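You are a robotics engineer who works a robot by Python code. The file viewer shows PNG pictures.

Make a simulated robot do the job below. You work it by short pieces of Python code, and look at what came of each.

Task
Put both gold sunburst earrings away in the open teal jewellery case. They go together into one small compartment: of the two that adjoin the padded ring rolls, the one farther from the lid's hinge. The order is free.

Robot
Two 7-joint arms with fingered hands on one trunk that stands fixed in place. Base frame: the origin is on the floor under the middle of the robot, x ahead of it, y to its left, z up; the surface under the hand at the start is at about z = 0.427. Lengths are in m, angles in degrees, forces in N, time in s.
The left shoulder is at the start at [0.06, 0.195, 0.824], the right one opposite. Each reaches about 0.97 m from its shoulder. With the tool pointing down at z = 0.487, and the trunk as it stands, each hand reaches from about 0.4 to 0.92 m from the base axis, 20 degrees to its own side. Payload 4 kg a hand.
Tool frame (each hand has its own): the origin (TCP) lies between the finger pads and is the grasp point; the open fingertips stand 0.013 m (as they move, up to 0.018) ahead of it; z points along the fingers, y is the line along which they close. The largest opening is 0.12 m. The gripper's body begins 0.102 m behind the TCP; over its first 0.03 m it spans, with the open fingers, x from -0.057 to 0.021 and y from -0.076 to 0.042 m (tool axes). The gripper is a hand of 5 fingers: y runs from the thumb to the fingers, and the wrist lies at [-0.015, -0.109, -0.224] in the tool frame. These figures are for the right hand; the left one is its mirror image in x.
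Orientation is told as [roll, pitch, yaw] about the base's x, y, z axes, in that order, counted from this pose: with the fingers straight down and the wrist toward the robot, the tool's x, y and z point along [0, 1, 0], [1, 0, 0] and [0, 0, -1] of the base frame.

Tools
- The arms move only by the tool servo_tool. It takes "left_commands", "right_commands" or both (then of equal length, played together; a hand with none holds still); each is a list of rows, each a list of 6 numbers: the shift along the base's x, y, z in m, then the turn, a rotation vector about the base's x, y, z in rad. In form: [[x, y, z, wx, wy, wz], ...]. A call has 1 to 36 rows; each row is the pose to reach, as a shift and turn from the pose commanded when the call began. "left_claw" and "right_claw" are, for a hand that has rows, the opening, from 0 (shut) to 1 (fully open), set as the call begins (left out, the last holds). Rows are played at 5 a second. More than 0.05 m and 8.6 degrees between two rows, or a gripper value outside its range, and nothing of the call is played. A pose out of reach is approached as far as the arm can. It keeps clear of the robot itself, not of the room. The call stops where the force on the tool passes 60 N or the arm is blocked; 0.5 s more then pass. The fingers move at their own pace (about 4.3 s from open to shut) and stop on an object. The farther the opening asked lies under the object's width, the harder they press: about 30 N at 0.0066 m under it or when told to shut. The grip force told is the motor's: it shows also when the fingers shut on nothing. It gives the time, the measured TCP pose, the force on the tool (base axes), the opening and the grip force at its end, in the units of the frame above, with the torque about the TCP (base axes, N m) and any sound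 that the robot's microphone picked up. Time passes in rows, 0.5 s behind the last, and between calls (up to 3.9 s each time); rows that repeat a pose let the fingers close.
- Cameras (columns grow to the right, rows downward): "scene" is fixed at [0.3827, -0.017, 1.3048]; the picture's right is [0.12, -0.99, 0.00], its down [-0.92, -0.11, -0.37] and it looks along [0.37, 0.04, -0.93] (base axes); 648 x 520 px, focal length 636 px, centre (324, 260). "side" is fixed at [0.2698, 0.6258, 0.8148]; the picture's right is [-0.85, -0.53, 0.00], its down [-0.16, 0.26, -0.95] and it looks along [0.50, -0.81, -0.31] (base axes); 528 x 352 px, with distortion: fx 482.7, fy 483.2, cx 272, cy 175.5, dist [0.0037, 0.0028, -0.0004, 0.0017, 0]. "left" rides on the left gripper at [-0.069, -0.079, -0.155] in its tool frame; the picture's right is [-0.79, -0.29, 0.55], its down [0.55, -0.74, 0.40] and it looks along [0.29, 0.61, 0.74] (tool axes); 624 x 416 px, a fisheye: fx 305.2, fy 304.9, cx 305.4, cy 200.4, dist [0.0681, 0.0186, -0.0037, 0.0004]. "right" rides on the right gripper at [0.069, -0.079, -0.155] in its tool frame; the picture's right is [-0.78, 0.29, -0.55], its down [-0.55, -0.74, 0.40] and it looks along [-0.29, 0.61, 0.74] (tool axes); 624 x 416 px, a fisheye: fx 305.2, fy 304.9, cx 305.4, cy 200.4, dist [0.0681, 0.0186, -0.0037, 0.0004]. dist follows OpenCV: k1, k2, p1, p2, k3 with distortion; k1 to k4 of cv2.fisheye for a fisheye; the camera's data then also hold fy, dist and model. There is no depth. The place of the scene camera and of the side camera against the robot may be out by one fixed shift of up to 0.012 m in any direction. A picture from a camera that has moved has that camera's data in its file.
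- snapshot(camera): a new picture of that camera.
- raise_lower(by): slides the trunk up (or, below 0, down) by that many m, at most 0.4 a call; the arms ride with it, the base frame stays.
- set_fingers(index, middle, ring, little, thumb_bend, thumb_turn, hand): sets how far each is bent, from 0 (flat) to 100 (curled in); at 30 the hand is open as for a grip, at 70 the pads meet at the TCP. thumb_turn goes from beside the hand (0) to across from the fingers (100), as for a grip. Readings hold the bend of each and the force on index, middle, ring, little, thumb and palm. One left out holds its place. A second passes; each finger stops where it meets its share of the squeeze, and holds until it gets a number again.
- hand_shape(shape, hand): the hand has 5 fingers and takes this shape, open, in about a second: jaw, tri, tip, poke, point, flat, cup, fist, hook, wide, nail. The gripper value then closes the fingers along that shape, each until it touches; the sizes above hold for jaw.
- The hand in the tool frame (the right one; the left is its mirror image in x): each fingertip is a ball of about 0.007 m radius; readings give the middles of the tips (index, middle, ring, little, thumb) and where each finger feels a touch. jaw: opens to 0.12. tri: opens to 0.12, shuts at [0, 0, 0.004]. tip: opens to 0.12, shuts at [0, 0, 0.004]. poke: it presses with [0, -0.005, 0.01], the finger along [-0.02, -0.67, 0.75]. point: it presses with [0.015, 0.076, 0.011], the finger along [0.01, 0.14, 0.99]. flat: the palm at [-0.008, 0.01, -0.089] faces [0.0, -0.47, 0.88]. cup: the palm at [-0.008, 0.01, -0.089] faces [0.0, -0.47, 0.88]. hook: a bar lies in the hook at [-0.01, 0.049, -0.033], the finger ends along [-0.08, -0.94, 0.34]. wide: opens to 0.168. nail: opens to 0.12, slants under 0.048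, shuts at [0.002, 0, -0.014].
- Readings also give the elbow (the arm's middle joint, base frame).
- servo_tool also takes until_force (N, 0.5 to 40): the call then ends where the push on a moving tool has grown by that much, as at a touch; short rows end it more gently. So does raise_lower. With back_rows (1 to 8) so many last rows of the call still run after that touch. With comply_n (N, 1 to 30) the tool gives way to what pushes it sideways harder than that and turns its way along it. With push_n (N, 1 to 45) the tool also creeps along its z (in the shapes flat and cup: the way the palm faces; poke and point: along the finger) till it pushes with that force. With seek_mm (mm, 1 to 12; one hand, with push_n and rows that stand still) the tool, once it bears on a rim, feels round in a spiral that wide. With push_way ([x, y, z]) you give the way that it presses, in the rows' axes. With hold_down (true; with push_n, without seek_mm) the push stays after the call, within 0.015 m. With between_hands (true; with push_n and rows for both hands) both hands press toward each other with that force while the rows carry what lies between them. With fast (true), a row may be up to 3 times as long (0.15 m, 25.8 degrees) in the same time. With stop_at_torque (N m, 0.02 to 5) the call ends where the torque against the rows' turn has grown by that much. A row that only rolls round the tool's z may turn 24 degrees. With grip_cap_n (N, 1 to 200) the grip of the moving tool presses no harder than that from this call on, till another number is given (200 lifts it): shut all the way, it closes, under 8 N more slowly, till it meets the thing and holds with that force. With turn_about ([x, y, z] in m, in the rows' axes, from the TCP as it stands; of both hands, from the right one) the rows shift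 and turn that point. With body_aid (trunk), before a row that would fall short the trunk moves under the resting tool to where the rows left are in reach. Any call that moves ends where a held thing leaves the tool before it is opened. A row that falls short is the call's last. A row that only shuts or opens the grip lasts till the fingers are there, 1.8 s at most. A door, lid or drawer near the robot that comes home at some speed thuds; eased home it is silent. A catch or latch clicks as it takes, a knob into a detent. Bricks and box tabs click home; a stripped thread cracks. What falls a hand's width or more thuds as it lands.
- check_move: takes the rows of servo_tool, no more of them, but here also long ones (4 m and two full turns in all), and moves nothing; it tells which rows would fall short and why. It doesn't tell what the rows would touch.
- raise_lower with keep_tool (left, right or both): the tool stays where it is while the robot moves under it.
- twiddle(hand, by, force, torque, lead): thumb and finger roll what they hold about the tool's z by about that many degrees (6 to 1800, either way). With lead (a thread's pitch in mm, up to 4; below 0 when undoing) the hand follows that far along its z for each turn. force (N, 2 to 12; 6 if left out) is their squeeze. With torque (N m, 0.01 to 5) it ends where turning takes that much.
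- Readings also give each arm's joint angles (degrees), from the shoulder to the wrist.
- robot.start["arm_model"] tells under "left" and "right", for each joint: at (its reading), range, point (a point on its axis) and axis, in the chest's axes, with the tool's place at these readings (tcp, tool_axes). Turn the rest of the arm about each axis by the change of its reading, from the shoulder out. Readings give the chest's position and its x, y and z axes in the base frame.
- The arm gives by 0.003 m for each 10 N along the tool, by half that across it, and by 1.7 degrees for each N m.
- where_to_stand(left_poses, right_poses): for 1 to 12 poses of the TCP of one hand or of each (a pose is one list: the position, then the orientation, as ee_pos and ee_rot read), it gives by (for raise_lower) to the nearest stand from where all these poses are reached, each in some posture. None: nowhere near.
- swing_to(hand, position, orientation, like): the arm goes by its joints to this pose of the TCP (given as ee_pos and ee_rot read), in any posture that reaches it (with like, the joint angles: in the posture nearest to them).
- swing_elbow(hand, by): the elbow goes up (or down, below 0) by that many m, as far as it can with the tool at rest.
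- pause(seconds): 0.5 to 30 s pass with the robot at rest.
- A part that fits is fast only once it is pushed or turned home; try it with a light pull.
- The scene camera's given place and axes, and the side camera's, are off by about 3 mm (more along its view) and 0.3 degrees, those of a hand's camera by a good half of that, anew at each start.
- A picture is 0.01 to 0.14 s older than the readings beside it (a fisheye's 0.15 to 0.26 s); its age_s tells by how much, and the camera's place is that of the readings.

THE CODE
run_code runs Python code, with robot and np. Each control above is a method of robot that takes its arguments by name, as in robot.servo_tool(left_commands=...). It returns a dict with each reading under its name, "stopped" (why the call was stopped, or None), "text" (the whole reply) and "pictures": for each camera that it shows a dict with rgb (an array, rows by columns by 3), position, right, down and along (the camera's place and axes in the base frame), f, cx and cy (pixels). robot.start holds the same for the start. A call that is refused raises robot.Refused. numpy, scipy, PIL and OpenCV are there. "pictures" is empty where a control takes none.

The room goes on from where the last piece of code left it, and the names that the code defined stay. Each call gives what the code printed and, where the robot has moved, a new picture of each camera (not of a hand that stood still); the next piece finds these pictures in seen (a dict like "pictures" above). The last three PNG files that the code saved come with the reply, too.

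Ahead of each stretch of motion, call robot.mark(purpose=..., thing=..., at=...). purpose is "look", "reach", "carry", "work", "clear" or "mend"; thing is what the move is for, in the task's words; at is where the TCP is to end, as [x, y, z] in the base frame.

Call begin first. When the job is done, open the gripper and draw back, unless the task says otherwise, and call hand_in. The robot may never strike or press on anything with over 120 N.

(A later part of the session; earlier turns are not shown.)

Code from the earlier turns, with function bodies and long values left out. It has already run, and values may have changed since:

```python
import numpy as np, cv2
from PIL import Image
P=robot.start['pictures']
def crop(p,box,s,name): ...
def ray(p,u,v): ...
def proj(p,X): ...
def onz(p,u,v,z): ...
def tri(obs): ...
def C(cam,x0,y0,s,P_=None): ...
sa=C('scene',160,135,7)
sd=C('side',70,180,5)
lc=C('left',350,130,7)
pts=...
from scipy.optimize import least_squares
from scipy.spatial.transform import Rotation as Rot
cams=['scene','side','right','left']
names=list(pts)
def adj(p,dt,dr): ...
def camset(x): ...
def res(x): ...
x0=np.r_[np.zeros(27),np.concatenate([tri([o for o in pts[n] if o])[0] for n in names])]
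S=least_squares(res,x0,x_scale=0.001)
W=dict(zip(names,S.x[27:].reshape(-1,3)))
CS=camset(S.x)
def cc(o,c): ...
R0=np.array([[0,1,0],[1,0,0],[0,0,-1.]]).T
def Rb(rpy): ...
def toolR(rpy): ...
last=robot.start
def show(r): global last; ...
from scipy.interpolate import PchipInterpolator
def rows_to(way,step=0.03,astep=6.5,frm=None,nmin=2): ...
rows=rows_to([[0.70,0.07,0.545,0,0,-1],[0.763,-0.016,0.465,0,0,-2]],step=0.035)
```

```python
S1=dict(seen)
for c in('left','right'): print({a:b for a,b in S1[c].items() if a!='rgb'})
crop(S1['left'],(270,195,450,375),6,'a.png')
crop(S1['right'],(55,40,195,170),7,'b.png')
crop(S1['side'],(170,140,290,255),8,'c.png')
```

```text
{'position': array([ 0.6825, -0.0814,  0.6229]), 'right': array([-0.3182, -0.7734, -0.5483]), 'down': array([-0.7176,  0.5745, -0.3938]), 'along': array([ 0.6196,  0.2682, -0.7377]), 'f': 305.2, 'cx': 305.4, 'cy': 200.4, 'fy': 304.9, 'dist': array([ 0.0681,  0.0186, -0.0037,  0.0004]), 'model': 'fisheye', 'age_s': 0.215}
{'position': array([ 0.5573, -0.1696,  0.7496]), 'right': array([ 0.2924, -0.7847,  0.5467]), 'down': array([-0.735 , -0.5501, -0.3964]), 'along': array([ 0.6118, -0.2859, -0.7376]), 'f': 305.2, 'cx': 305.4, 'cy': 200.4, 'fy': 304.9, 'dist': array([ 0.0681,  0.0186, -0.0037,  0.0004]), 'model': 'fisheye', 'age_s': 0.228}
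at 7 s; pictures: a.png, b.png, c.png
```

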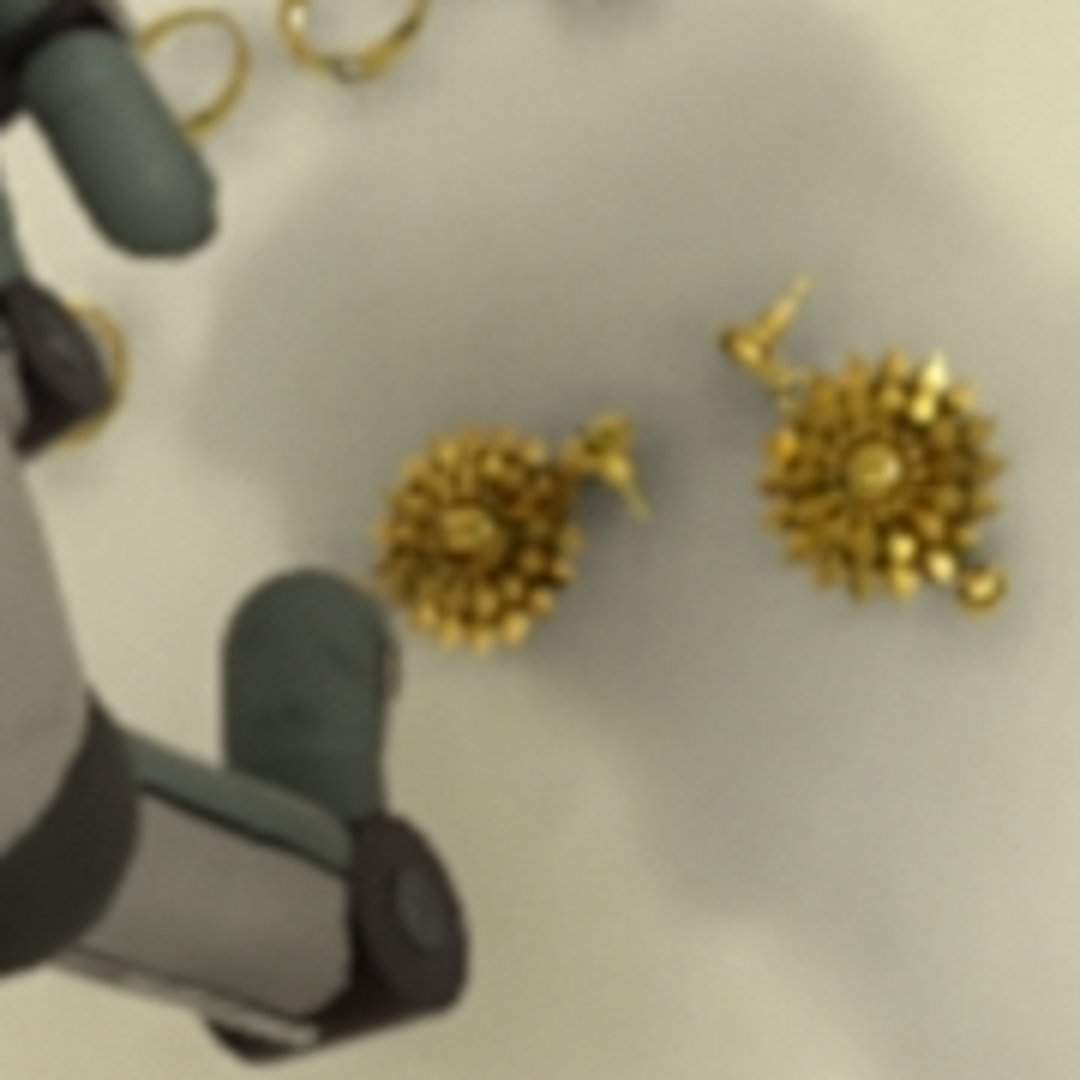

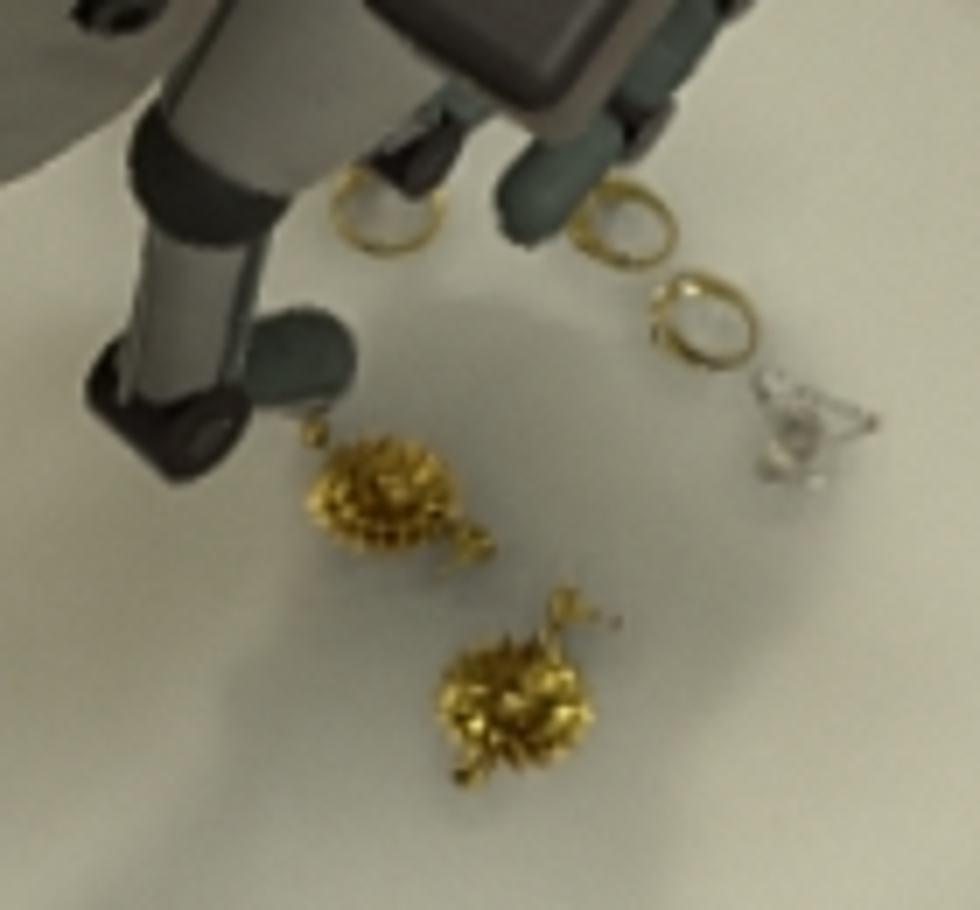

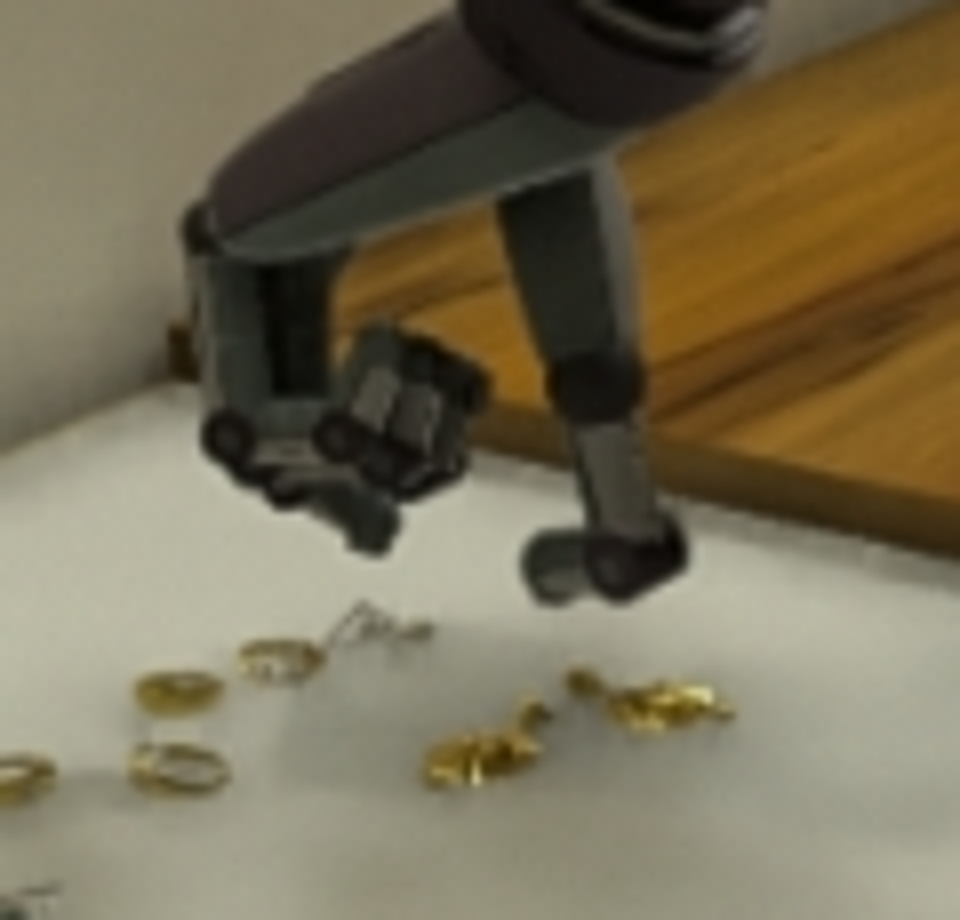

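```python
views={'scene':('scene',P['scene']),'side':('side',P['side']),'r0':('right',P['right']),'l0':('left',P['left']),'l1':('left',S1['left']),'r1':('right',S1['right'])}
OBS=[]
for n in names:
    for v,o in zip(['scene','side','r0','l0'],pts[n]):
        if o: OBS.append((n,v,o[1],o[2],0.45))
def add(v,x0,y0,s,d,sig=0.6):
    for n,(X,Y) in d.items(): OBS.append((n,v,x0+X/s-.5,y0+Y/s-.5,sig))
add('l1',270,195,6,{'A':(478,538),'B':(881,477),'A stud':(603,447),'B stud':(750,343),'B bead':(981,588),'Atop':(468,532),'Btop':(873,468),'Apost':(646,516),'Bpost':(806,283),'idx1':(160,203),'th1':(307,650)},0.7)
add('r1',55,40,7,{'A':(384,495),'B':(514,703),'A stud':(473,543),'B stud':(567,605),'B bead':(468,770),'A bead':(315,430),'ring2':(388,208),'ring3':(622,223),'ring4':(703,320),'Atop':(391,486),'Btop':(514,697),'Apost':(443,570),'Bpost':(616,621),'idx1':(535,204),'th1':(308,357)})
add('side',170,140,8,{'idx1':(370,518),'th1':(555,566)})
KN={'idx1':('l1',np.array([0.7898,-0.0155,0.4793])),'th1':('l1',np.array([0.7369,-0.0147,0.4814]))}
def BA():
    global W,CV,MOUNT
    vn=list(views);pn=sorted({o[0] for o in OBS});nv=len(vn);o0=27+6*nv
    def cs(x):
        out={}
        for j,v in enumerate(vn):
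            c,p=views[v];i=cams.index(c)
            M=np.array([p['right'],p['down'],p['along']]).T
            dt=M@x[3+6*i:6+6*i];dr=M@x[6+6*i:9+6*i]
            if i<2: dt=dt+x[:3]
            else: dt=dt+x[27+6*j:30+6*j];dr=dr+x[30+6*j:33+6*j]
            out[v]=adj(p,dt,dr)
        return out
    byv={v:[o for o in OBS if o[1]==v] for v in vn}
    def res(x):
        c=cs(x);X=dict(zip(pn,x[o0:].reshape(-1,3)));e=list(x[:3]/0.007)
        for i in range(4):
            k=1 if i<2 else .55
            e+=list(x[3+6*i:6+6*i]/(np.array([.002,.002,.003])*k))+list(x[6+6*i:9+6*i]/(np.radians(.2)*k))
        for j in range(nv): e+=list(x[27+6*j:30+6*j]/0.0008)+list(x[30+6*j:33+6*j]/np.radians(.08))
        for v in vn:
            o=byv[v]
            if o: e+=list(((proj(c[v],[X[a[0]] for a in o])-np.array([a[2:4] for a in o]))/np.array([[a[4]] for a in o])).ravel())
        for n,(v,K) in KN.items():
            j=vn.index(v);e+=list((X[n]-K-x[27+6*j:30+6*j])/0.0007)
        return np.array(e)
    x0=np.r_[np.zeros(o0),np.concatenate([tri([(views[o[1]][1],o[2],o[3]) for o in OBS if o[0]==n])[0] if n not in KN else KN[n][1] for n in pn])]
    S=least_squares(res,x0,x_scale=0.001,loss='soft_l1')
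    W=dict(zip(pn,S.x[o0:].reshape(-1,3)));CV=cs(S.x);MOUNT=S.x[:27]
    print(S.cost,S.x[:3]);print(S.x[3:27].reshape(4,6));print(S.x[27:o0].reshape(-1,6)[2:])
    for n in pn: print(n,W[n])
BA()
l1=lambda X,Y,z:onz(CV['l1'],270+X/6-.5,195+Y/6-.5,z)
for n,E in {'A':[(372,530),(583,540),(480,424),(483,655),(410,455),(555,608),(545,438),(415,628)],'B':[(757,485),(1006,463),(898,346),(862,604),(783,432),(985,545),(970,385),(790,560)]}.items():
    print(n,[round(float(np.linalg.norm(l1(*e,W[n][2])-W[n])),4) for e in E])
```

```text
16.201942563537077 [ 0.0016  0.0004 -0.0092]
[[ 0.0001 -0.0008  0.0017  0.0014  0.0008  0.0011]
 [ 0.0007  0.0002 -0.0009 -0.0006 -0.0012  0.0014]
 [-0.0008  0.0005 -0.0017 -0.0004 -0.001  -0.0002]
 [-0.0002  0.     -0.0005 -0.0002  0.001  -0.0001]]
[[-0.0001  0.0003 -0.      0.0004  0.0002  0.0001]
 [-0.0002 -0.0002  0.0001 -0.0006  0.0005  0.    ]
 [ 0.0011 -0.      0.0001  0.0002 -0.0001 -0.0001]
 [-0.0005 -0.0001 -0.     -0.0001  0.0003  0.0001]]
A [ 0.7606 -0.0154  0.4292]
A bead [0.7619 0.0019 0.4304]
A stud [ 0.7608 -0.0346  0.4326]
Apost [ 0.7488 -0.0371  0.4389]
Atop [ 0.761  -0.0157  0.4316]
B [ 0.7416 -0.0597  0.4295]
B bead [ 0.7255 -0.0627  0.4304]
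B stud [ 0.7613 -0.0549  0.4327]
Bpost [ 0.7631 -0.064   0.4348]
Btop [ 0.7427 -0.0593  0.4298]
cross [0.7405 0.2057 0.4533]
div_r [0.7493 0.1767 0.4523]
far_m [0.7861 0.2119 0.4537]
far_r [0.7893 0.1792 0.453 ]
idx1 [ 0.7908 -0.0159  0.4792]
near_m [0.695  0.2001 0.4539]
near_r [0.6971 0.1723 0.4531]
ring1 [0.8432 0.0524 0.4306]
ring2 [0.8121 0.0295 0.4309]
ring3 [ 0.8419 -0.0042  0.4307]
ring4 [ 0.8332 -0.0316  0.431 ]
th1 [ 0.7387 -0.0146  0.4816]
A [0.0143, 0.0134, 0.0138, 0.0139, 0.0143, 0.0132, 0.0141, 0.013]
B [0.0139, 0.0135, 0.0145, 0.0137, 0.0124, 0.0136, 0.0136, 0.0132]
at 7 s; pictures: none, as the robot has not moved
```

```python
def rel(d,rv=(0,0,0),n=5):
    t=np.arange(1,n+1)/n; s=0.35*t+0.65*(3*t**2-2*t**3)
    return (s[:,None]*np.r_[d,np.radians(rv)][None]).tolist()
robot.mark(purpose='reach',thing='first gold sunburst earring',at=[0.760,-0.015,0.426])
show(robot.servo_tool(left_commands=rel([-0.0038,-0.0001,-0.0405],n=6)))
```

```text
stopped: None t 8.7
  ee_pos [0.7594, -0.0149, 0.4244]
  ee_rot [0.1, 0.2, -2.0]
  contact_force [-0.3, 0.2, 0.0]
  grip_width 0.0376
  gripper_force 0.1
  bend [66.0, 93.0, 95.0, 96.0, 45.0, 100.0]
  finger forces [0.0, 0.0, 0.0, 0.1, 0.0, 0.1]
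  fingertips [[0.0003, 0.026, -0.0126], [0.0089, -0.0081, -0.0564], [0.0246, -0.0097, -0.0644], [0.0368, -0.0106, -0.0733], [-0.0007, -0.0269, -0.0145]]
  joint angles [-40.9, 73.7, -35.2, 71.7, -3.3, 14.7, 31.1]
  elbow [0.3355, 0.0213, 0.8303]
  tips base [ 0.7854 -0.0155  0.4369] [ 0.7325 -0.0147  0.439 ] mid [ 0.759  -0.0151  0.438 ]
at 9 s; pictures: scene, left, side
```

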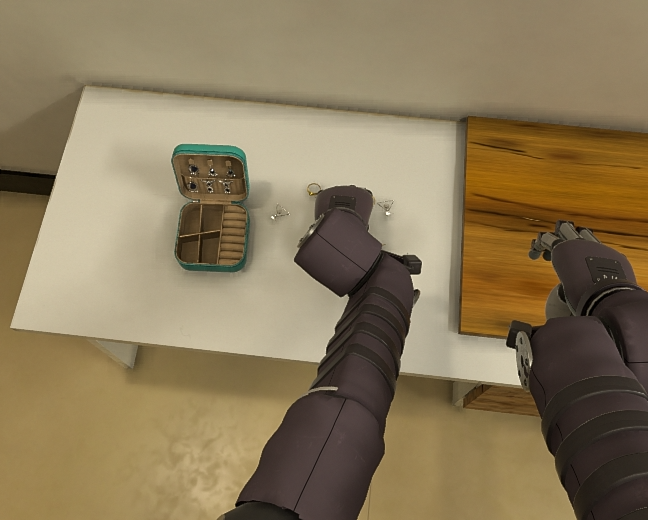

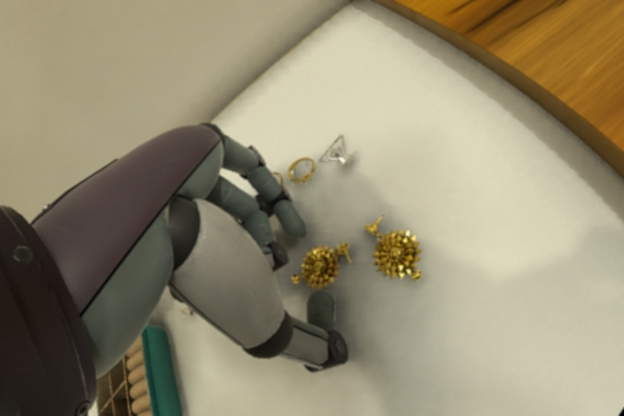

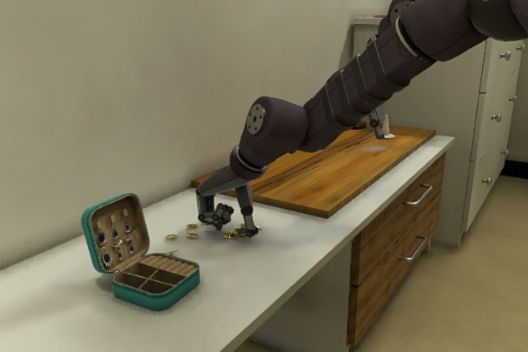

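```python
S2=dict(seen)
def cal(p,c):
    i=cams.index(c);M=np.array([p['right'],p['down'],p['along']]).T
    return adj(p,M@MOUNT[3+6*i:6+6*i]+(MOUNT[:3] if i<2 else 0),M@MOUNT[6+6*i:9+6*i])
from PIL import ImageDraw
def over(p,box,s,name,X=(),lines=()):
    im=Image.fromarray(p['rgb']).crop(box);im=im.resize((im.width*s,im.height*s),Image.BICUBIC);d=ImageDraw.Draw(im)
    f=lambda X:[tuple((q+.5-np.array(box[:2]))*s) for q in proj(p,X)]
    if len(X):
        for u,v in f(X): d.ellipse([u-4,v-4,u+4,v+4],outline='red',width=2)
    for L in lines: d.line(f(L),fill='cyan',width=1)
    im.save(name)
def tips(r=None):
    r=r or last
    return np.array(r['left_fingertips'])@toolR(r['left_ee_rot']).T+np.array(r['left_ee_pos'])
T=tips();a=T[0].copy();b=T[4].copy();a[2]=b[2]=0.4292
over(cal(S2['left'],'left'),(260,195,440,375),6,'a.png',[T[0],T[4],(a+b)/2],[[a,b]])
crop(S2['side'],(180,175,290,260),9,'b.png')
```

```text
at 9 s; pictures: a.png, b.png
```

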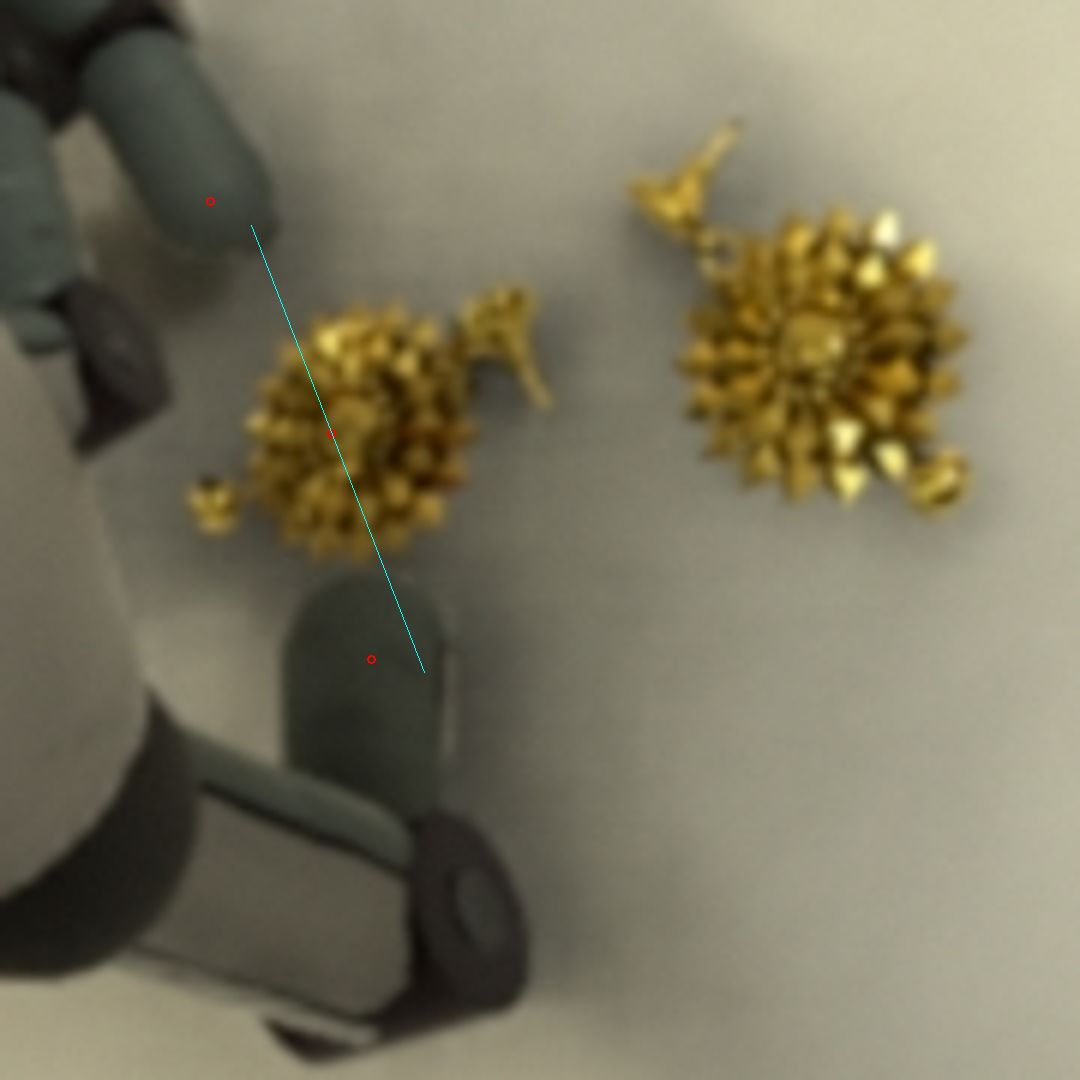

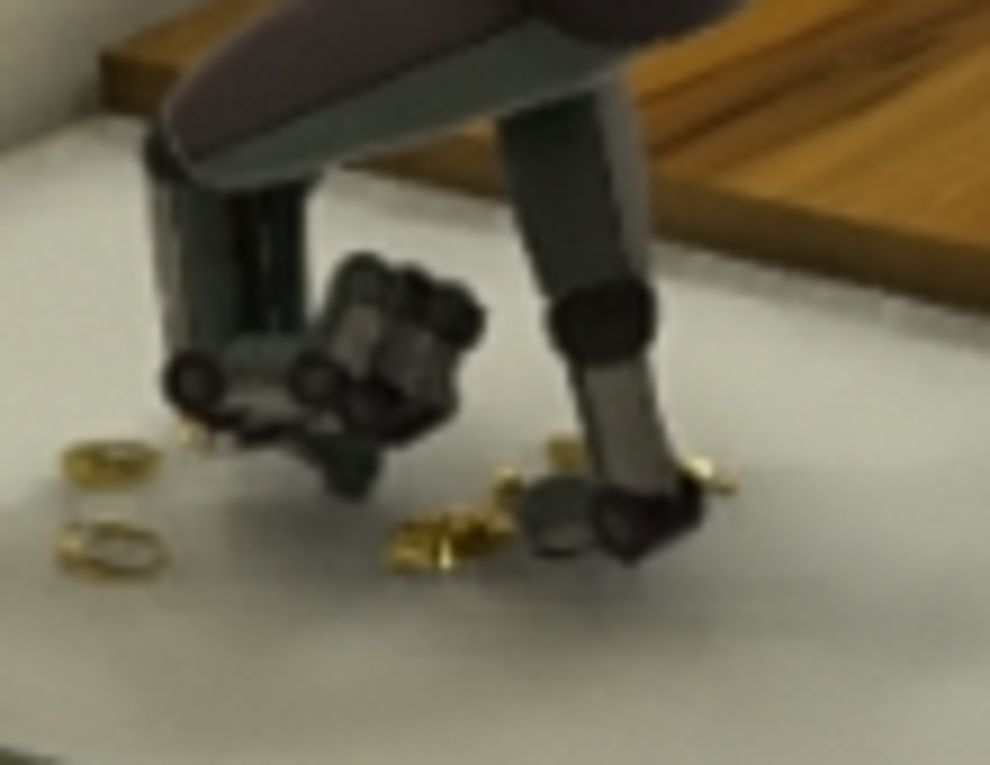

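```python
views['l2']=('left',S2['left'])
add('l2',260,195,6,{'A':(359,434),'B':(824,353),'A stud':(498,322),'B stud':(672,198),'B bead':(938,484),'A bead':(214,505),'Atop':(350,428),'Btop':(813,343),'Apost':(547,404),'Bpost':(738,124),'idx2':(219,203),'th2':(366,652)},0.7)
add('side',180,175,9,{'idx2':(347,462),'th2':(556,515)})
KN['idx2']=('l2',T[0]);KN['th2']=('l2',T[4])
BA()
print('offset',W['A']-(W['idx2']+W['th2'])/2)
```

```text
23.235702716182498 [ 0.0006  0.0005 -0.0091]
[[ 0.0002 -0.0007  0.0013  0.0012  0.0011  0.0014]
 [ 0.0006  0.0004 -0.001  -0.0012 -0.001   0.0012]
 [-0.0008  0.0014 -0.002  -0.0009 -0.001  -0.0003]
 [-0.0004  0.     -0.0009 -0.0006  0.0012  0.0001]]
[[-0.0001  0.0003 -0.      0.0004  0.0002  0.    ]
 [-0.0005 -0.0002 -0.0001 -0.0005  0.0012 -0.0001]
 [ 0.0004 -0.0005 -0.0005 -0.0001  0.0001 -0.0002]
 [-0.0007 -0.0002 -0.0001 -0.0003  0.0005  0.    ]
 [ 0.0014  0.0007  0.0014  0.0004 -0.0005  0.0003]]
A [ 0.76   -0.0158  0.4283]
A bead [0.7613 0.0016 0.4296]
A stud [ 0.7601 -0.035   0.4318]
Apost [ 0.7483 -0.0371  0.4364]
Atop [ 0.7607 -0.0156  0.4295]
B [ 0.7408 -0.0601  0.4286]
B bead [ 0.7248 -0.063   0.4295]
B stud [ 0.7607 -0.0554  0.4317]
Bpost [ 0.7623 -0.0645  0.4337]
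Btop [ 0.742  -0.0597  0.429 ]
cross [0.7398 0.2057 0.4526]
div_r [0.7487 0.1767 0.4516]
far_m [0.7855 0.2119 0.453 ]
far_r [0.7887 0.1792 0.4523]
idx1 [ 0.79   -0.0163  0.4786]
idx2 [ 0.7866 -0.0151  0.4382]
near_m [0.6943 0.2001 0.4533]
near_r [0.6964 0.1723 0.4525]
ring1 [0.8427 0.0522 0.4297]
ring2 [0.8116 0.0293 0.43  ]
ring3 [ 0.8413 -0.0045  0.4297]
ring4 [ 0.8326 -0.0319  0.4301]
th1 [ 0.738  -0.0149  0.481 ]
th2 [ 0.7344 -0.0138  0.4407]
offset [-0.0005 -0.0013 -0.0111]
at 9 s; pictures: none, as the robot has not moved
```

```python
robot.mark(purpose='reach',thing='first gold sunburst earring',at=[0.759,-0.0165,0.419])
show(robot.servo_tool(left_commands=[[-0.0005,-0.0016,-0.001,0,0,0]]*4,push_n=3))
show(robot.servo_tool(left_commands=[[0]*6]*5,left_claw=0,grip_cap_n=5,push_n=3))
print(last['text'])
```

```text
stopped: None t 9.6
  ee_pos [0.7583, -0.0174, 0.4213]
  ee_rot [0.1, 0.2, -2.0]
  contact_force [1.2, -0.3, 0.2]
  grip_width 0.0376
  gripper_force 0.0
  bend [66.0, 93.0, 95.0, 96.0, 45.0, 100.0]
  finger forces [0.5, 0.0, 0.0, 0.1, 0.1, 0.1]
  fingertips [[0.0001, 0.0262, -0.0143], [0.0089, -0.0081, -0.0564], [0.0246, -0.0097, -0.0644], [0.0368, -0.0106, -0.0733], [-0.0007, -0.0269, -0.0145]]
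  joint angles [-41.0, 74.2, -35.3, 71.7, -3.1, 14.4, 31.4]
  elbow [0.3379, 0.0169, 0.8266]
  tips base [ 0.7845 -0.0182  0.4355] [ 0.7314 -0.0172  0.4359] mid [ 0.758  -0.0177  0.4357]
stopped: None t 12.9
  ee_pos [0.7594, -0.0168, 0.4233]
  ee_rot [0.1, 0.1, -2.0]
  contact_force [0.4, 0.2, 3.5]
  grip_width 0.001
  gripper_force 5.1
  bend [75.0, 100.0, 100.0, 100.0, 55.0, 100.0]
  finger forces [0.1, 0.1, 0.1, 0.0, 0.1, 0.1]
  fingertips [[-0.0032, 0.0041, -0.0146], [0.008, -0.0061, -0.0695], [0.0237, -0.0077, -0.076], [0.038, -0.0079, -0.0826], [-0.0023, -0.0084, -0.0163]]
  joint angles [-41.0, 74.1, -35.3, 71.6, -3.2, 14.5, 31.3]
  elbow [0.338, 0.0216, 0.8287]
  tips base [ 0.7634 -0.0202  0.4379] [ 0.751  -0.0188  0.4396] mid [ 0.7572 -0.0195  0.4387]
time_s: 12.9
left_ee_pos: [0.7594, -0.0168, 0.4233]
left_ee_rot: [0.1, 0.1, -2.0]
left_contact_force: [0.4, 0.2, 3.5]
left_mean force: [-0.74, 0.38, 3.5]
left_wrist_torque: [0.02, 0.01, 0.01]
left_grip_width: 0.001
left_gripper_force: 5.1
left_shape: nail
left_bend: [75.0, 100.0, 100.0, 100.0, 55.0, 100.0]
left_finger forces: [0.1, 0.1, 0.1, 0.0, 0.1, 0.1]
left_fingertips: [[-0.0032, 0.0041, -0.0146], [0.008, -0.0061, -0.0695], [0.0237, -0.0077, -0.076], [0.038, -0.0079, -0.0826], [-0.0023, -0.0084, -0.0163]]
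left_joint angles: [-41.0, 74.1, -35.3, 71.6, -3.2, 14.5, 31.3]
left_elbow: [0.338, 0.0216, 0.8287]
right_ee_pos: [0.6331, -0.239, 0.5934]
right_ee_rot: [0.0, 0.0, 0.1]
right_contact_force: [1.0, -0.4, -0.1]
right_mean force: [0.14, -0.05, -0.08]
right_wrist_torque: [-0.02, 0.0, 0.02]
right_grip_width: 0.1196
right_gripper_force: 0.1
right_shape: jaw
right_bend: [30.0, 30.0, 30.0, 30.0, 30.0, 97.0]
right_finger forces: [0.1, 0.0, 0.1, 0.0, 0.0, 0.0]
right_fingertips: [[0.0057, 0.0675, 0.0047], [-0.0115, 0.0667, 0.0051], [-0.0282, 0.0676, -0.0003], [-0.0433, 0.0693, -0.0172], [-0.0004, -0.067, 0.0025]]
right_joint angles: [-40.0, 27.2, -42.0, 109.5, -11.1, 13.2, 10.5]
right_elbow: [0.2193, -0.2027, 1.0098]
left joints allow a turn about the tool's z of: [80.0, -60.0]
trunk travel left (down, up): [-0.116, 0.474]
chest position: [0.0005, -0.0005, 0.6938]
chest axes: [[1.0, 0.0, -0.0022], [0.0, 1.0, 0.0008], [0.0022, -0.0008, 1.0]]
at 13 s; pictures: scene, left, side
```

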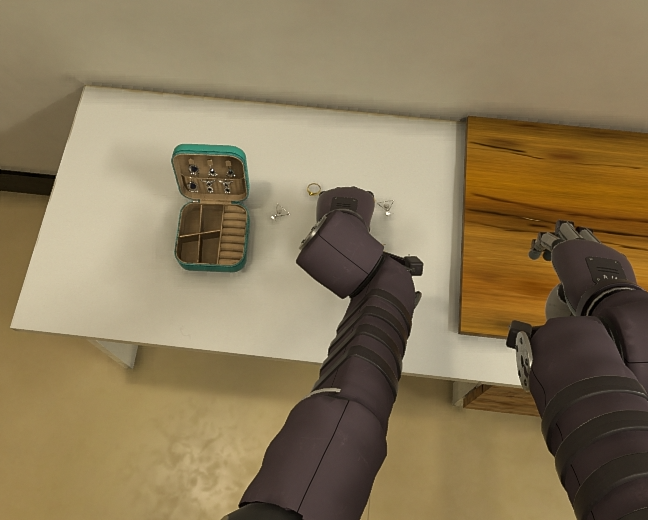

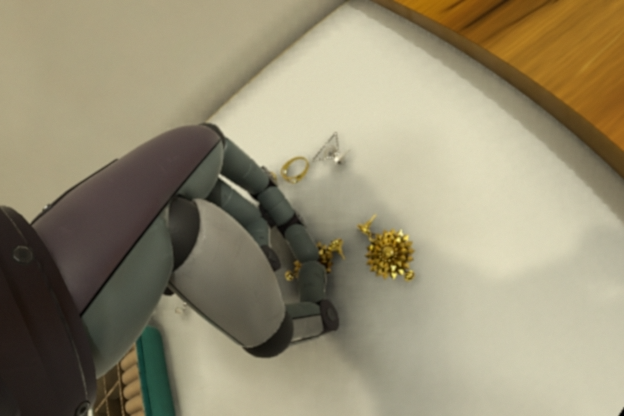

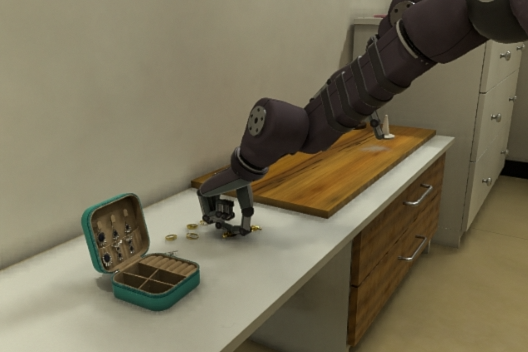

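```python
S3=dict(seen)
crop(S3['left'],(260,195,440,375),6,'a.png')
crop(S3['side'],(180,175,290,260),9,'b.png')
pr=robot.snapshot(camera='right')['pictures']['right']
crop(pr,(55,50,175,170),8,'c.png')
```

```text
at 13 s; pictures: a.png, b.png, c.png
```

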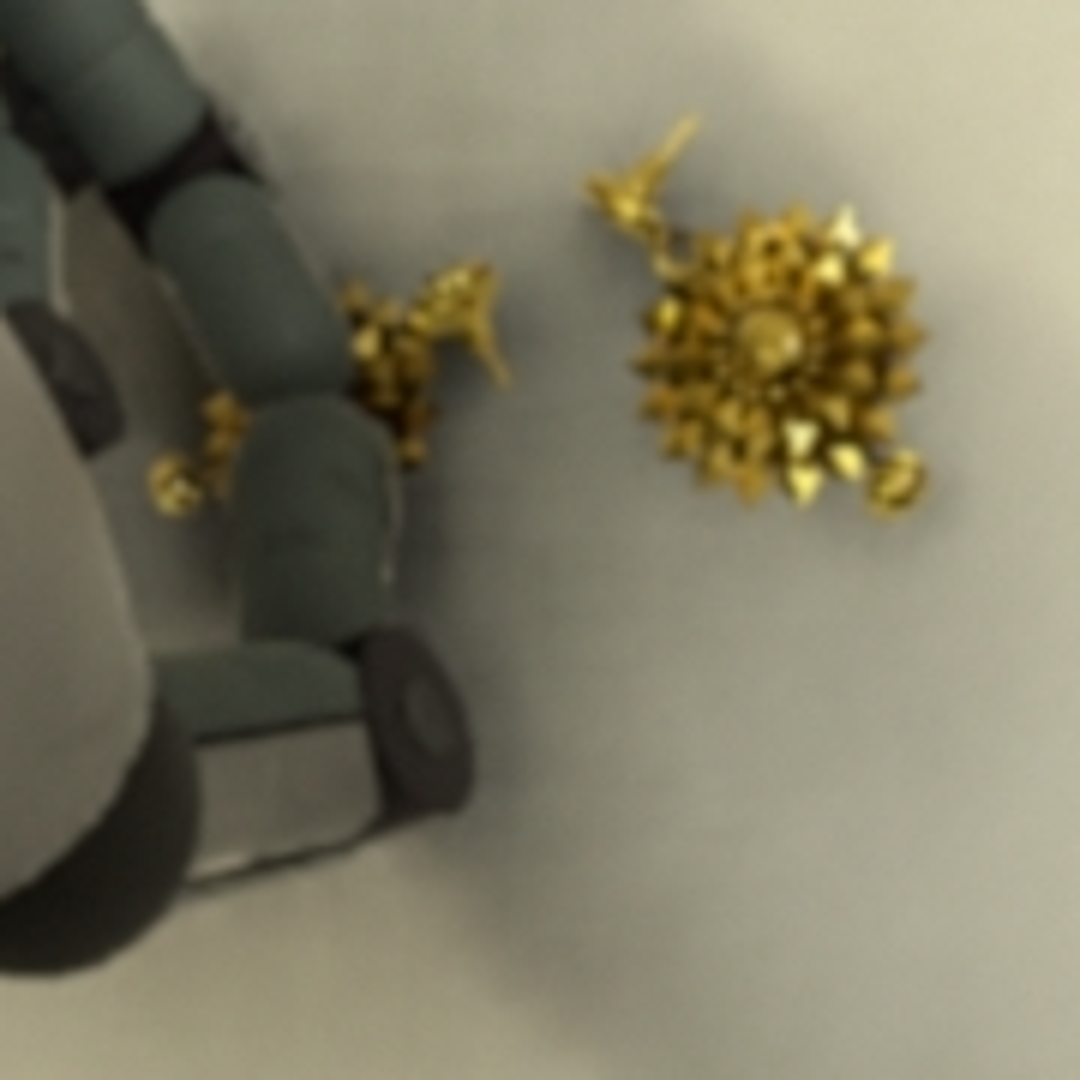

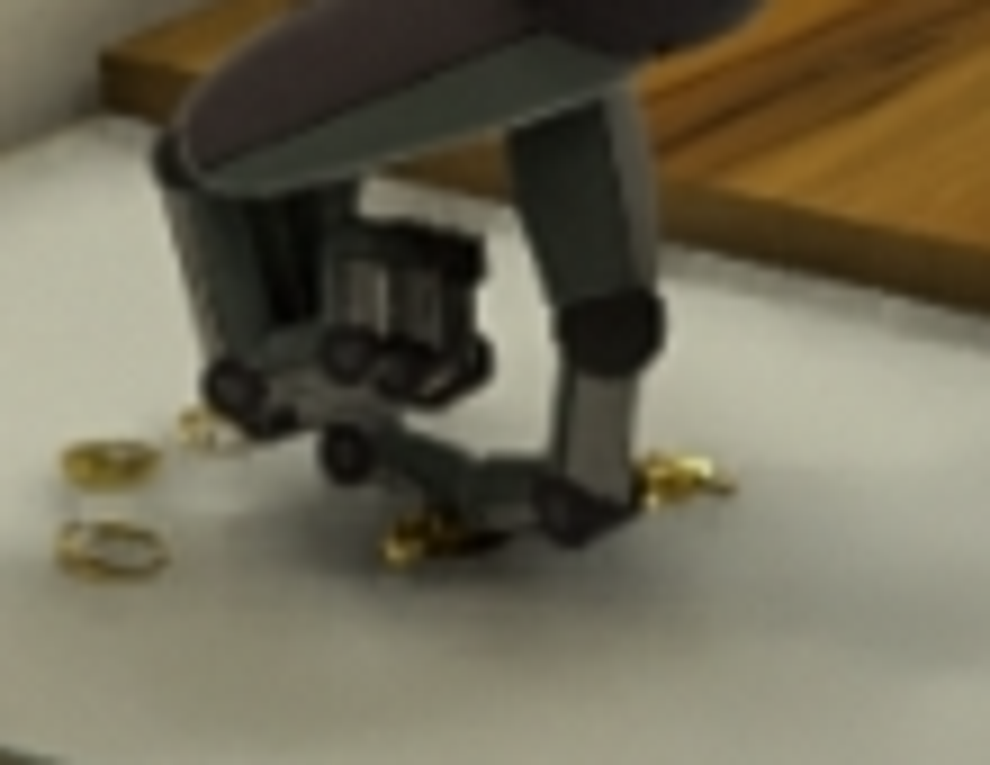

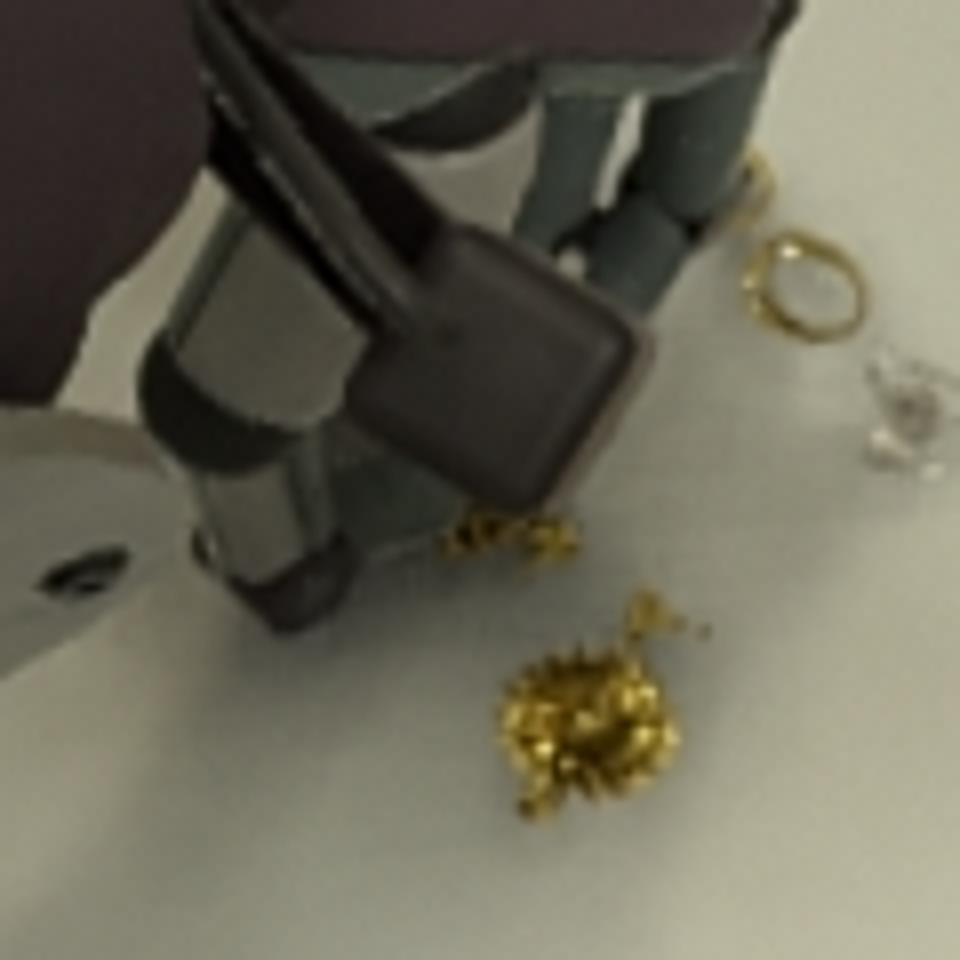

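```python
robot.mark(purpose='mend',thing='first gold sunburst earring',at=[0.760,-0.0165,0.428])
show(robot.servo_tool(left_commands=[[0,0,0.005,0,0,0]]))
show(robot.servo_tool(left_commands=[[0]*6],left_claw=0.30))
S4=robot.snapshot(camera='left')['pictures']
T=tips();a=T[0].copy();b=T[4].copy();a[2]=b[2]=0.428
over(cal(S4['left'],'left'),(260,195,440,375),6,'a.png',[T[0],T[4],(a+b)/2],[[a,b]])
```

```text
stopped: stopped in row 1 (left hand): the held thing left the tool; the commanded pose is now the measured one t 13.7
  ee_pos [0.7585, -0.0162, 0.4269]
  ee_rot [0.1, 0.2, -2.0]
  contact_force [-0.2, 0.0, -0.2]
  grip_width 0.0001
  gripper_force 5.7
  bend [75.0, 100.0, 100.0, 100.0, 56.0, 100.0]
  finger forces [0.0, 0.1, 0.1, 0.0, 0.0, 0.1]
  fingertips [[-0.003, 0.0025, -0.0138], [0.008, -0.0061, -0.0695], [0.0237, -0.0077, -0.076], [0.038, -0.0079, -0.0826], [-0.0017, -0.0085, -0.0154]]
  joint angles [-41.2, 73.6, -35.3, 71.9, -3.2, 14.8, 31.2]
  elbow [0.3341, 0.0193, 0.8325]
  tips base [ 0.7609 -0.0193  0.4407] [ 0.75   -0.0176  0.4423] mid [ 0.7555 -0.0185  0.4415]
stopped: None t 14.7
  ee_pos [0.7587, -0.0162, 0.4271]
  ee_rot [0.1, 0.2, -2.0]
  contact_force [-0.3, -0.6, -0.3]
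  grip_width 0.0363
  gripper_force 0.1
  bend [67.0, 93.0, 95.0, 96.0, 45.0, 100.0]
  finger forces [0.1, 0.0, 0.1, 0.0, 0.0, 0.0]
  fingertips [[0.0, 0.0251, -0.013], [0.0082, -0.0079, -0.0553], [0.0238, -0.0099, -0.066], [0.0366, -0.0111, -0.0728], [0.0003, -0.0262, -0.0138]]
  joint angles [-41.1, 73.6, -35.3, 71.9, -3.2, 14.8, 31.2]
  elbow [0.3341, 0.0193, 0.8325]
  tips base [ 0.7838 -0.0171  0.44  ] [ 0.7326 -0.015   0.441 ] mid [ 0.7582 -0.0161  0.4405]
at 15 s; pictures: scene, left, side, a.png
```

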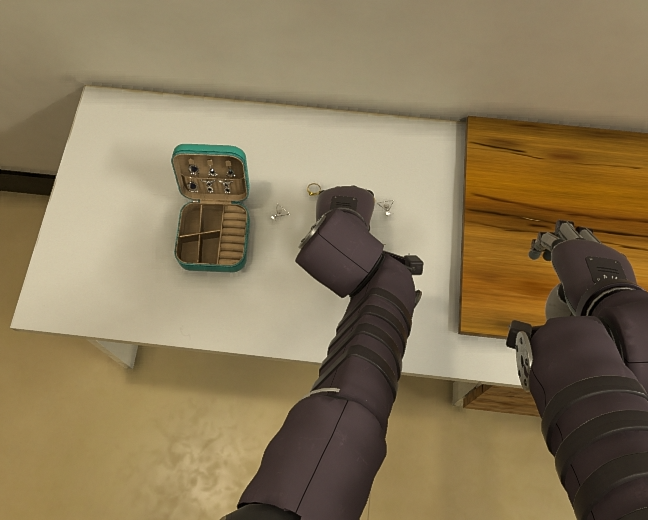

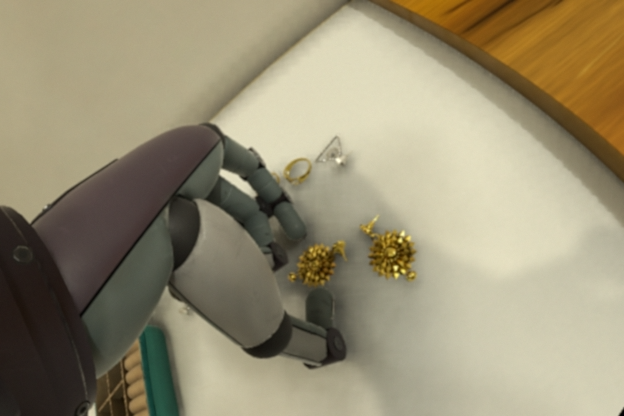

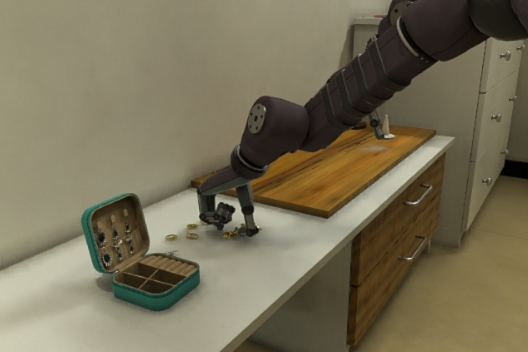

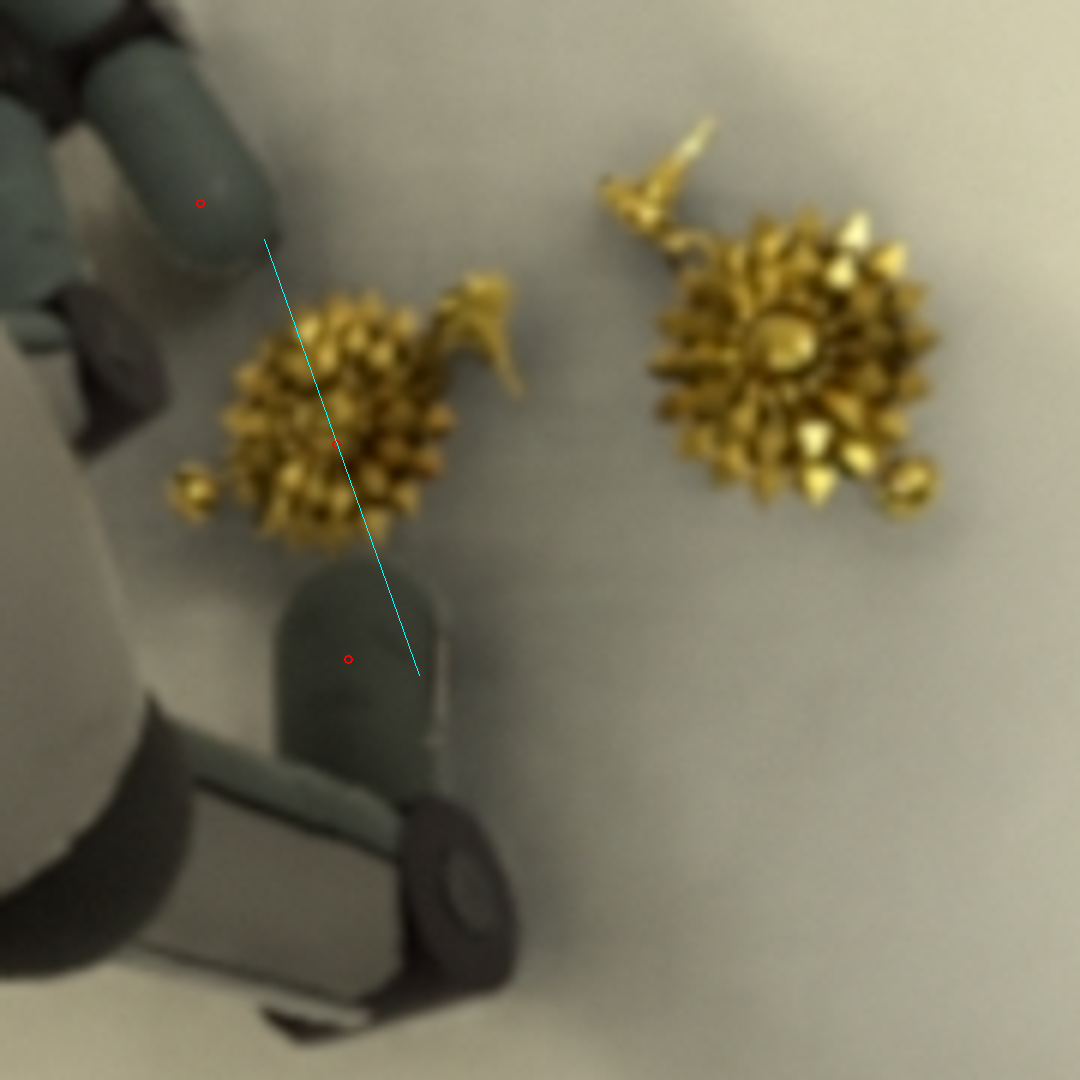

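```python
robot.mark(purpose='reach',thing='first gold sunburst earring',at=[0.760,-0.0162,0.419])
show(robot.servo_tool(left_commands=[[0.001,0,-0.002,0,0,0]]*10,push_n=3))
print('\n'.join(l for l in last['text'].split('\n') if not l.startswith('right')))
crop(last['pictures']['side'],(180,175,290,260),9,'b.png')
crop(last['pictures']['left'],(260,195,440,375),6,'a.png')
```

```text
stopped: None t 16.9
  ee_pos [0.7585, -0.0174, 0.4208]
  ee_rot [0.0, 0.0, -1.9]
  contact_force [-0.4, 0.5, 3.9]
  grip_width 0.0367
  gripper_force 0.0
  bend [67.0, 93.0, 95.0, 96.0, 45.0, 100.0]
  finger forces [2.9, 0.1, 0.0, 0.0, 0.9, 0.0]
  fingertips [[0.0003, 0.0251, -0.0142], [0.0082, -0.0079, -0.0553], [0.0238, -0.0099, -0.066], [0.0366, -0.0111, -0.0728], [0.0003, -0.0262, -0.0138]]
  joint angles [-40.9, 74.4, -35.4, 71.5, -3.1, 14.3, 31.4]
  elbow [0.3365, 0.0186, 0.8268]
  tips base [ 0.7836 -0.0179  0.435 ] [ 0.7323 -0.0162  0.4346] mid [ 0.758  -0.0171  0.4348]
time_s: 16.9
left_ee_pos: [0.7585, -0.0174, 0.4208]
left_ee_rot: [0.0, 0.0, -1.9]
left_contact_force: [-0.4, 0.5, 3.9]
left_mean force: [0.05, 0.44, 2.3]
left_wrist_torque: [-0.02, -0.08, 0.0]
left_grip_width: 0.0367
left_gripper_force: 0.0
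left_shape: nail
left_bend: [67.0, 93.0, 95.0, 96.0, 45.0, 100.0]
left_finger forces: [2.9, 0.1, 0.0, 0.0, 0.9, 0.0]
left_fingertips: [[0.0003, 0.0251, -0.0142], [0.0082, -0.0079, -0.0553], [0.0238, -0.0099, -0.066], [0.0366, -0.0111, -0.0728], [0.0003, -0.0262, -0.0138]]
left_touch: [[-0.004, 0.021, -0.006], -, -, -, [0.0037, -0.021, -0.0058]]
left_joint angles: [-40.9, 74.4, -35.4, 71.5, -3.1, 14.3, 31.4]
left_elbow: [0.3365, 0.0186, 0.8268]
left joints allow a turn about the tool's z of: [80.0, -70.0]
trunk travel left (down, up): [-0.115, 0.475]
chest position: [0.0004, -0.0005, 0.6938]
chest axes: [[1.0, 0.0, -0.0022], [0.0, 1.0, 0.0007], [0.0022, -0.0007, 1.0]]
Traceback (most recent call last):
  File "code15", line 5, in <module>
    crop(last['pictures']['side'],(180,175,290,260),9,'b.png')
         ~~~~~~~~~~~~~~~~^^^^^^^^
KeyError: 'side'
at 17 s; pictures: scene, left, side
```

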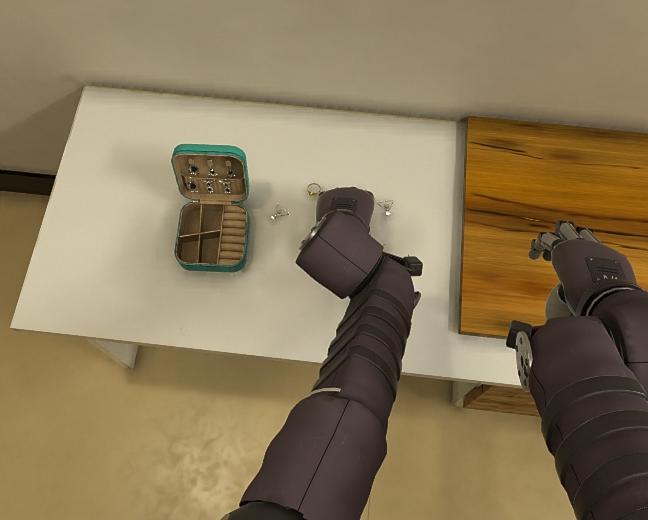

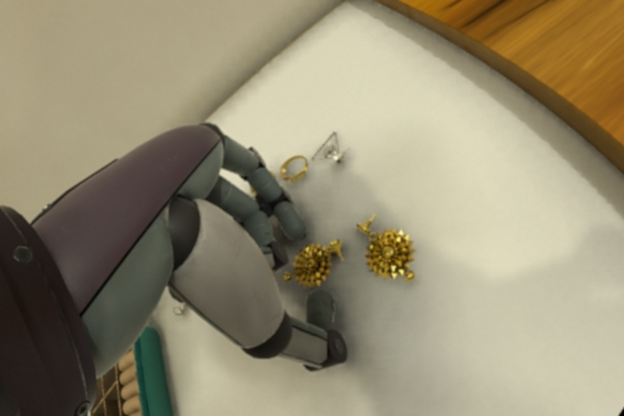

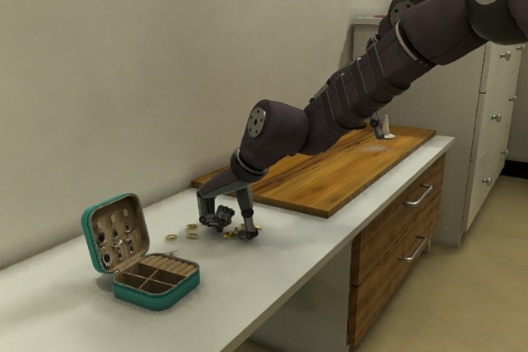

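```python
def snap(c): return robot.snapshot(camera=c)['pictures'][c]
def txt(): print('\n'.join(l for l in last['text'].split('\n') if 'touch' in l or 'left_mean' in l or 'sound' in l or 'hear' in l))
S5=dict(seen)
show(robot.servo_tool(left_commands=[[0]*6]*5,left_claw=0,grip_cap_n=5,push_n=3));txt()
crop(snap('left'),(260,195,440,375),6,'a.png')
crop(snap('side'),(180,175,290,260),9,'b.png')
```

```text
stopped: None t 20.0
  ee_pos [0.7595, -0.0173, 0.4241]
  ee_rot [0.0, 0.1, -1.9]
  contact_force [0.9, -0.2, 3.6]
  grip_width 0.0001
  gripper_force 5.0
  bend [75.0, 100.0, 100.0, 100.0, 55.0, 100.0]
  finger forces [4.5, 0.0, 0.1, 0.1, 0.0, 0.1]
  fingertips [[-0.0027, 0.0028, -0.0147], [0.0074, -0.0064, -0.0682], [0.0245, -0.0073, -0.0765], [0.0377, -0.0083, -0.0816], [-0.0017, -0.009, -0.0148]]
  joint angles [-40.9, 74.0, -35.3, 71.5, -3.2, 14.6, 31.3]
  elbow [0.3351, 0.0198, 0.8293]
  tips base [ 0.7622 -0.0201  0.4388] [ 0.7505 -0.0187  0.4389] mid [ 0.7564 -0.0194  0.4389]
left_mean force: [-0.74, 0.27, 4.03]
left_touch: [[-0.0045, 0.0035, -0.0096], -, -, -, -]
at 20 s; pictures: scene, left, side, a.png, b.png
```

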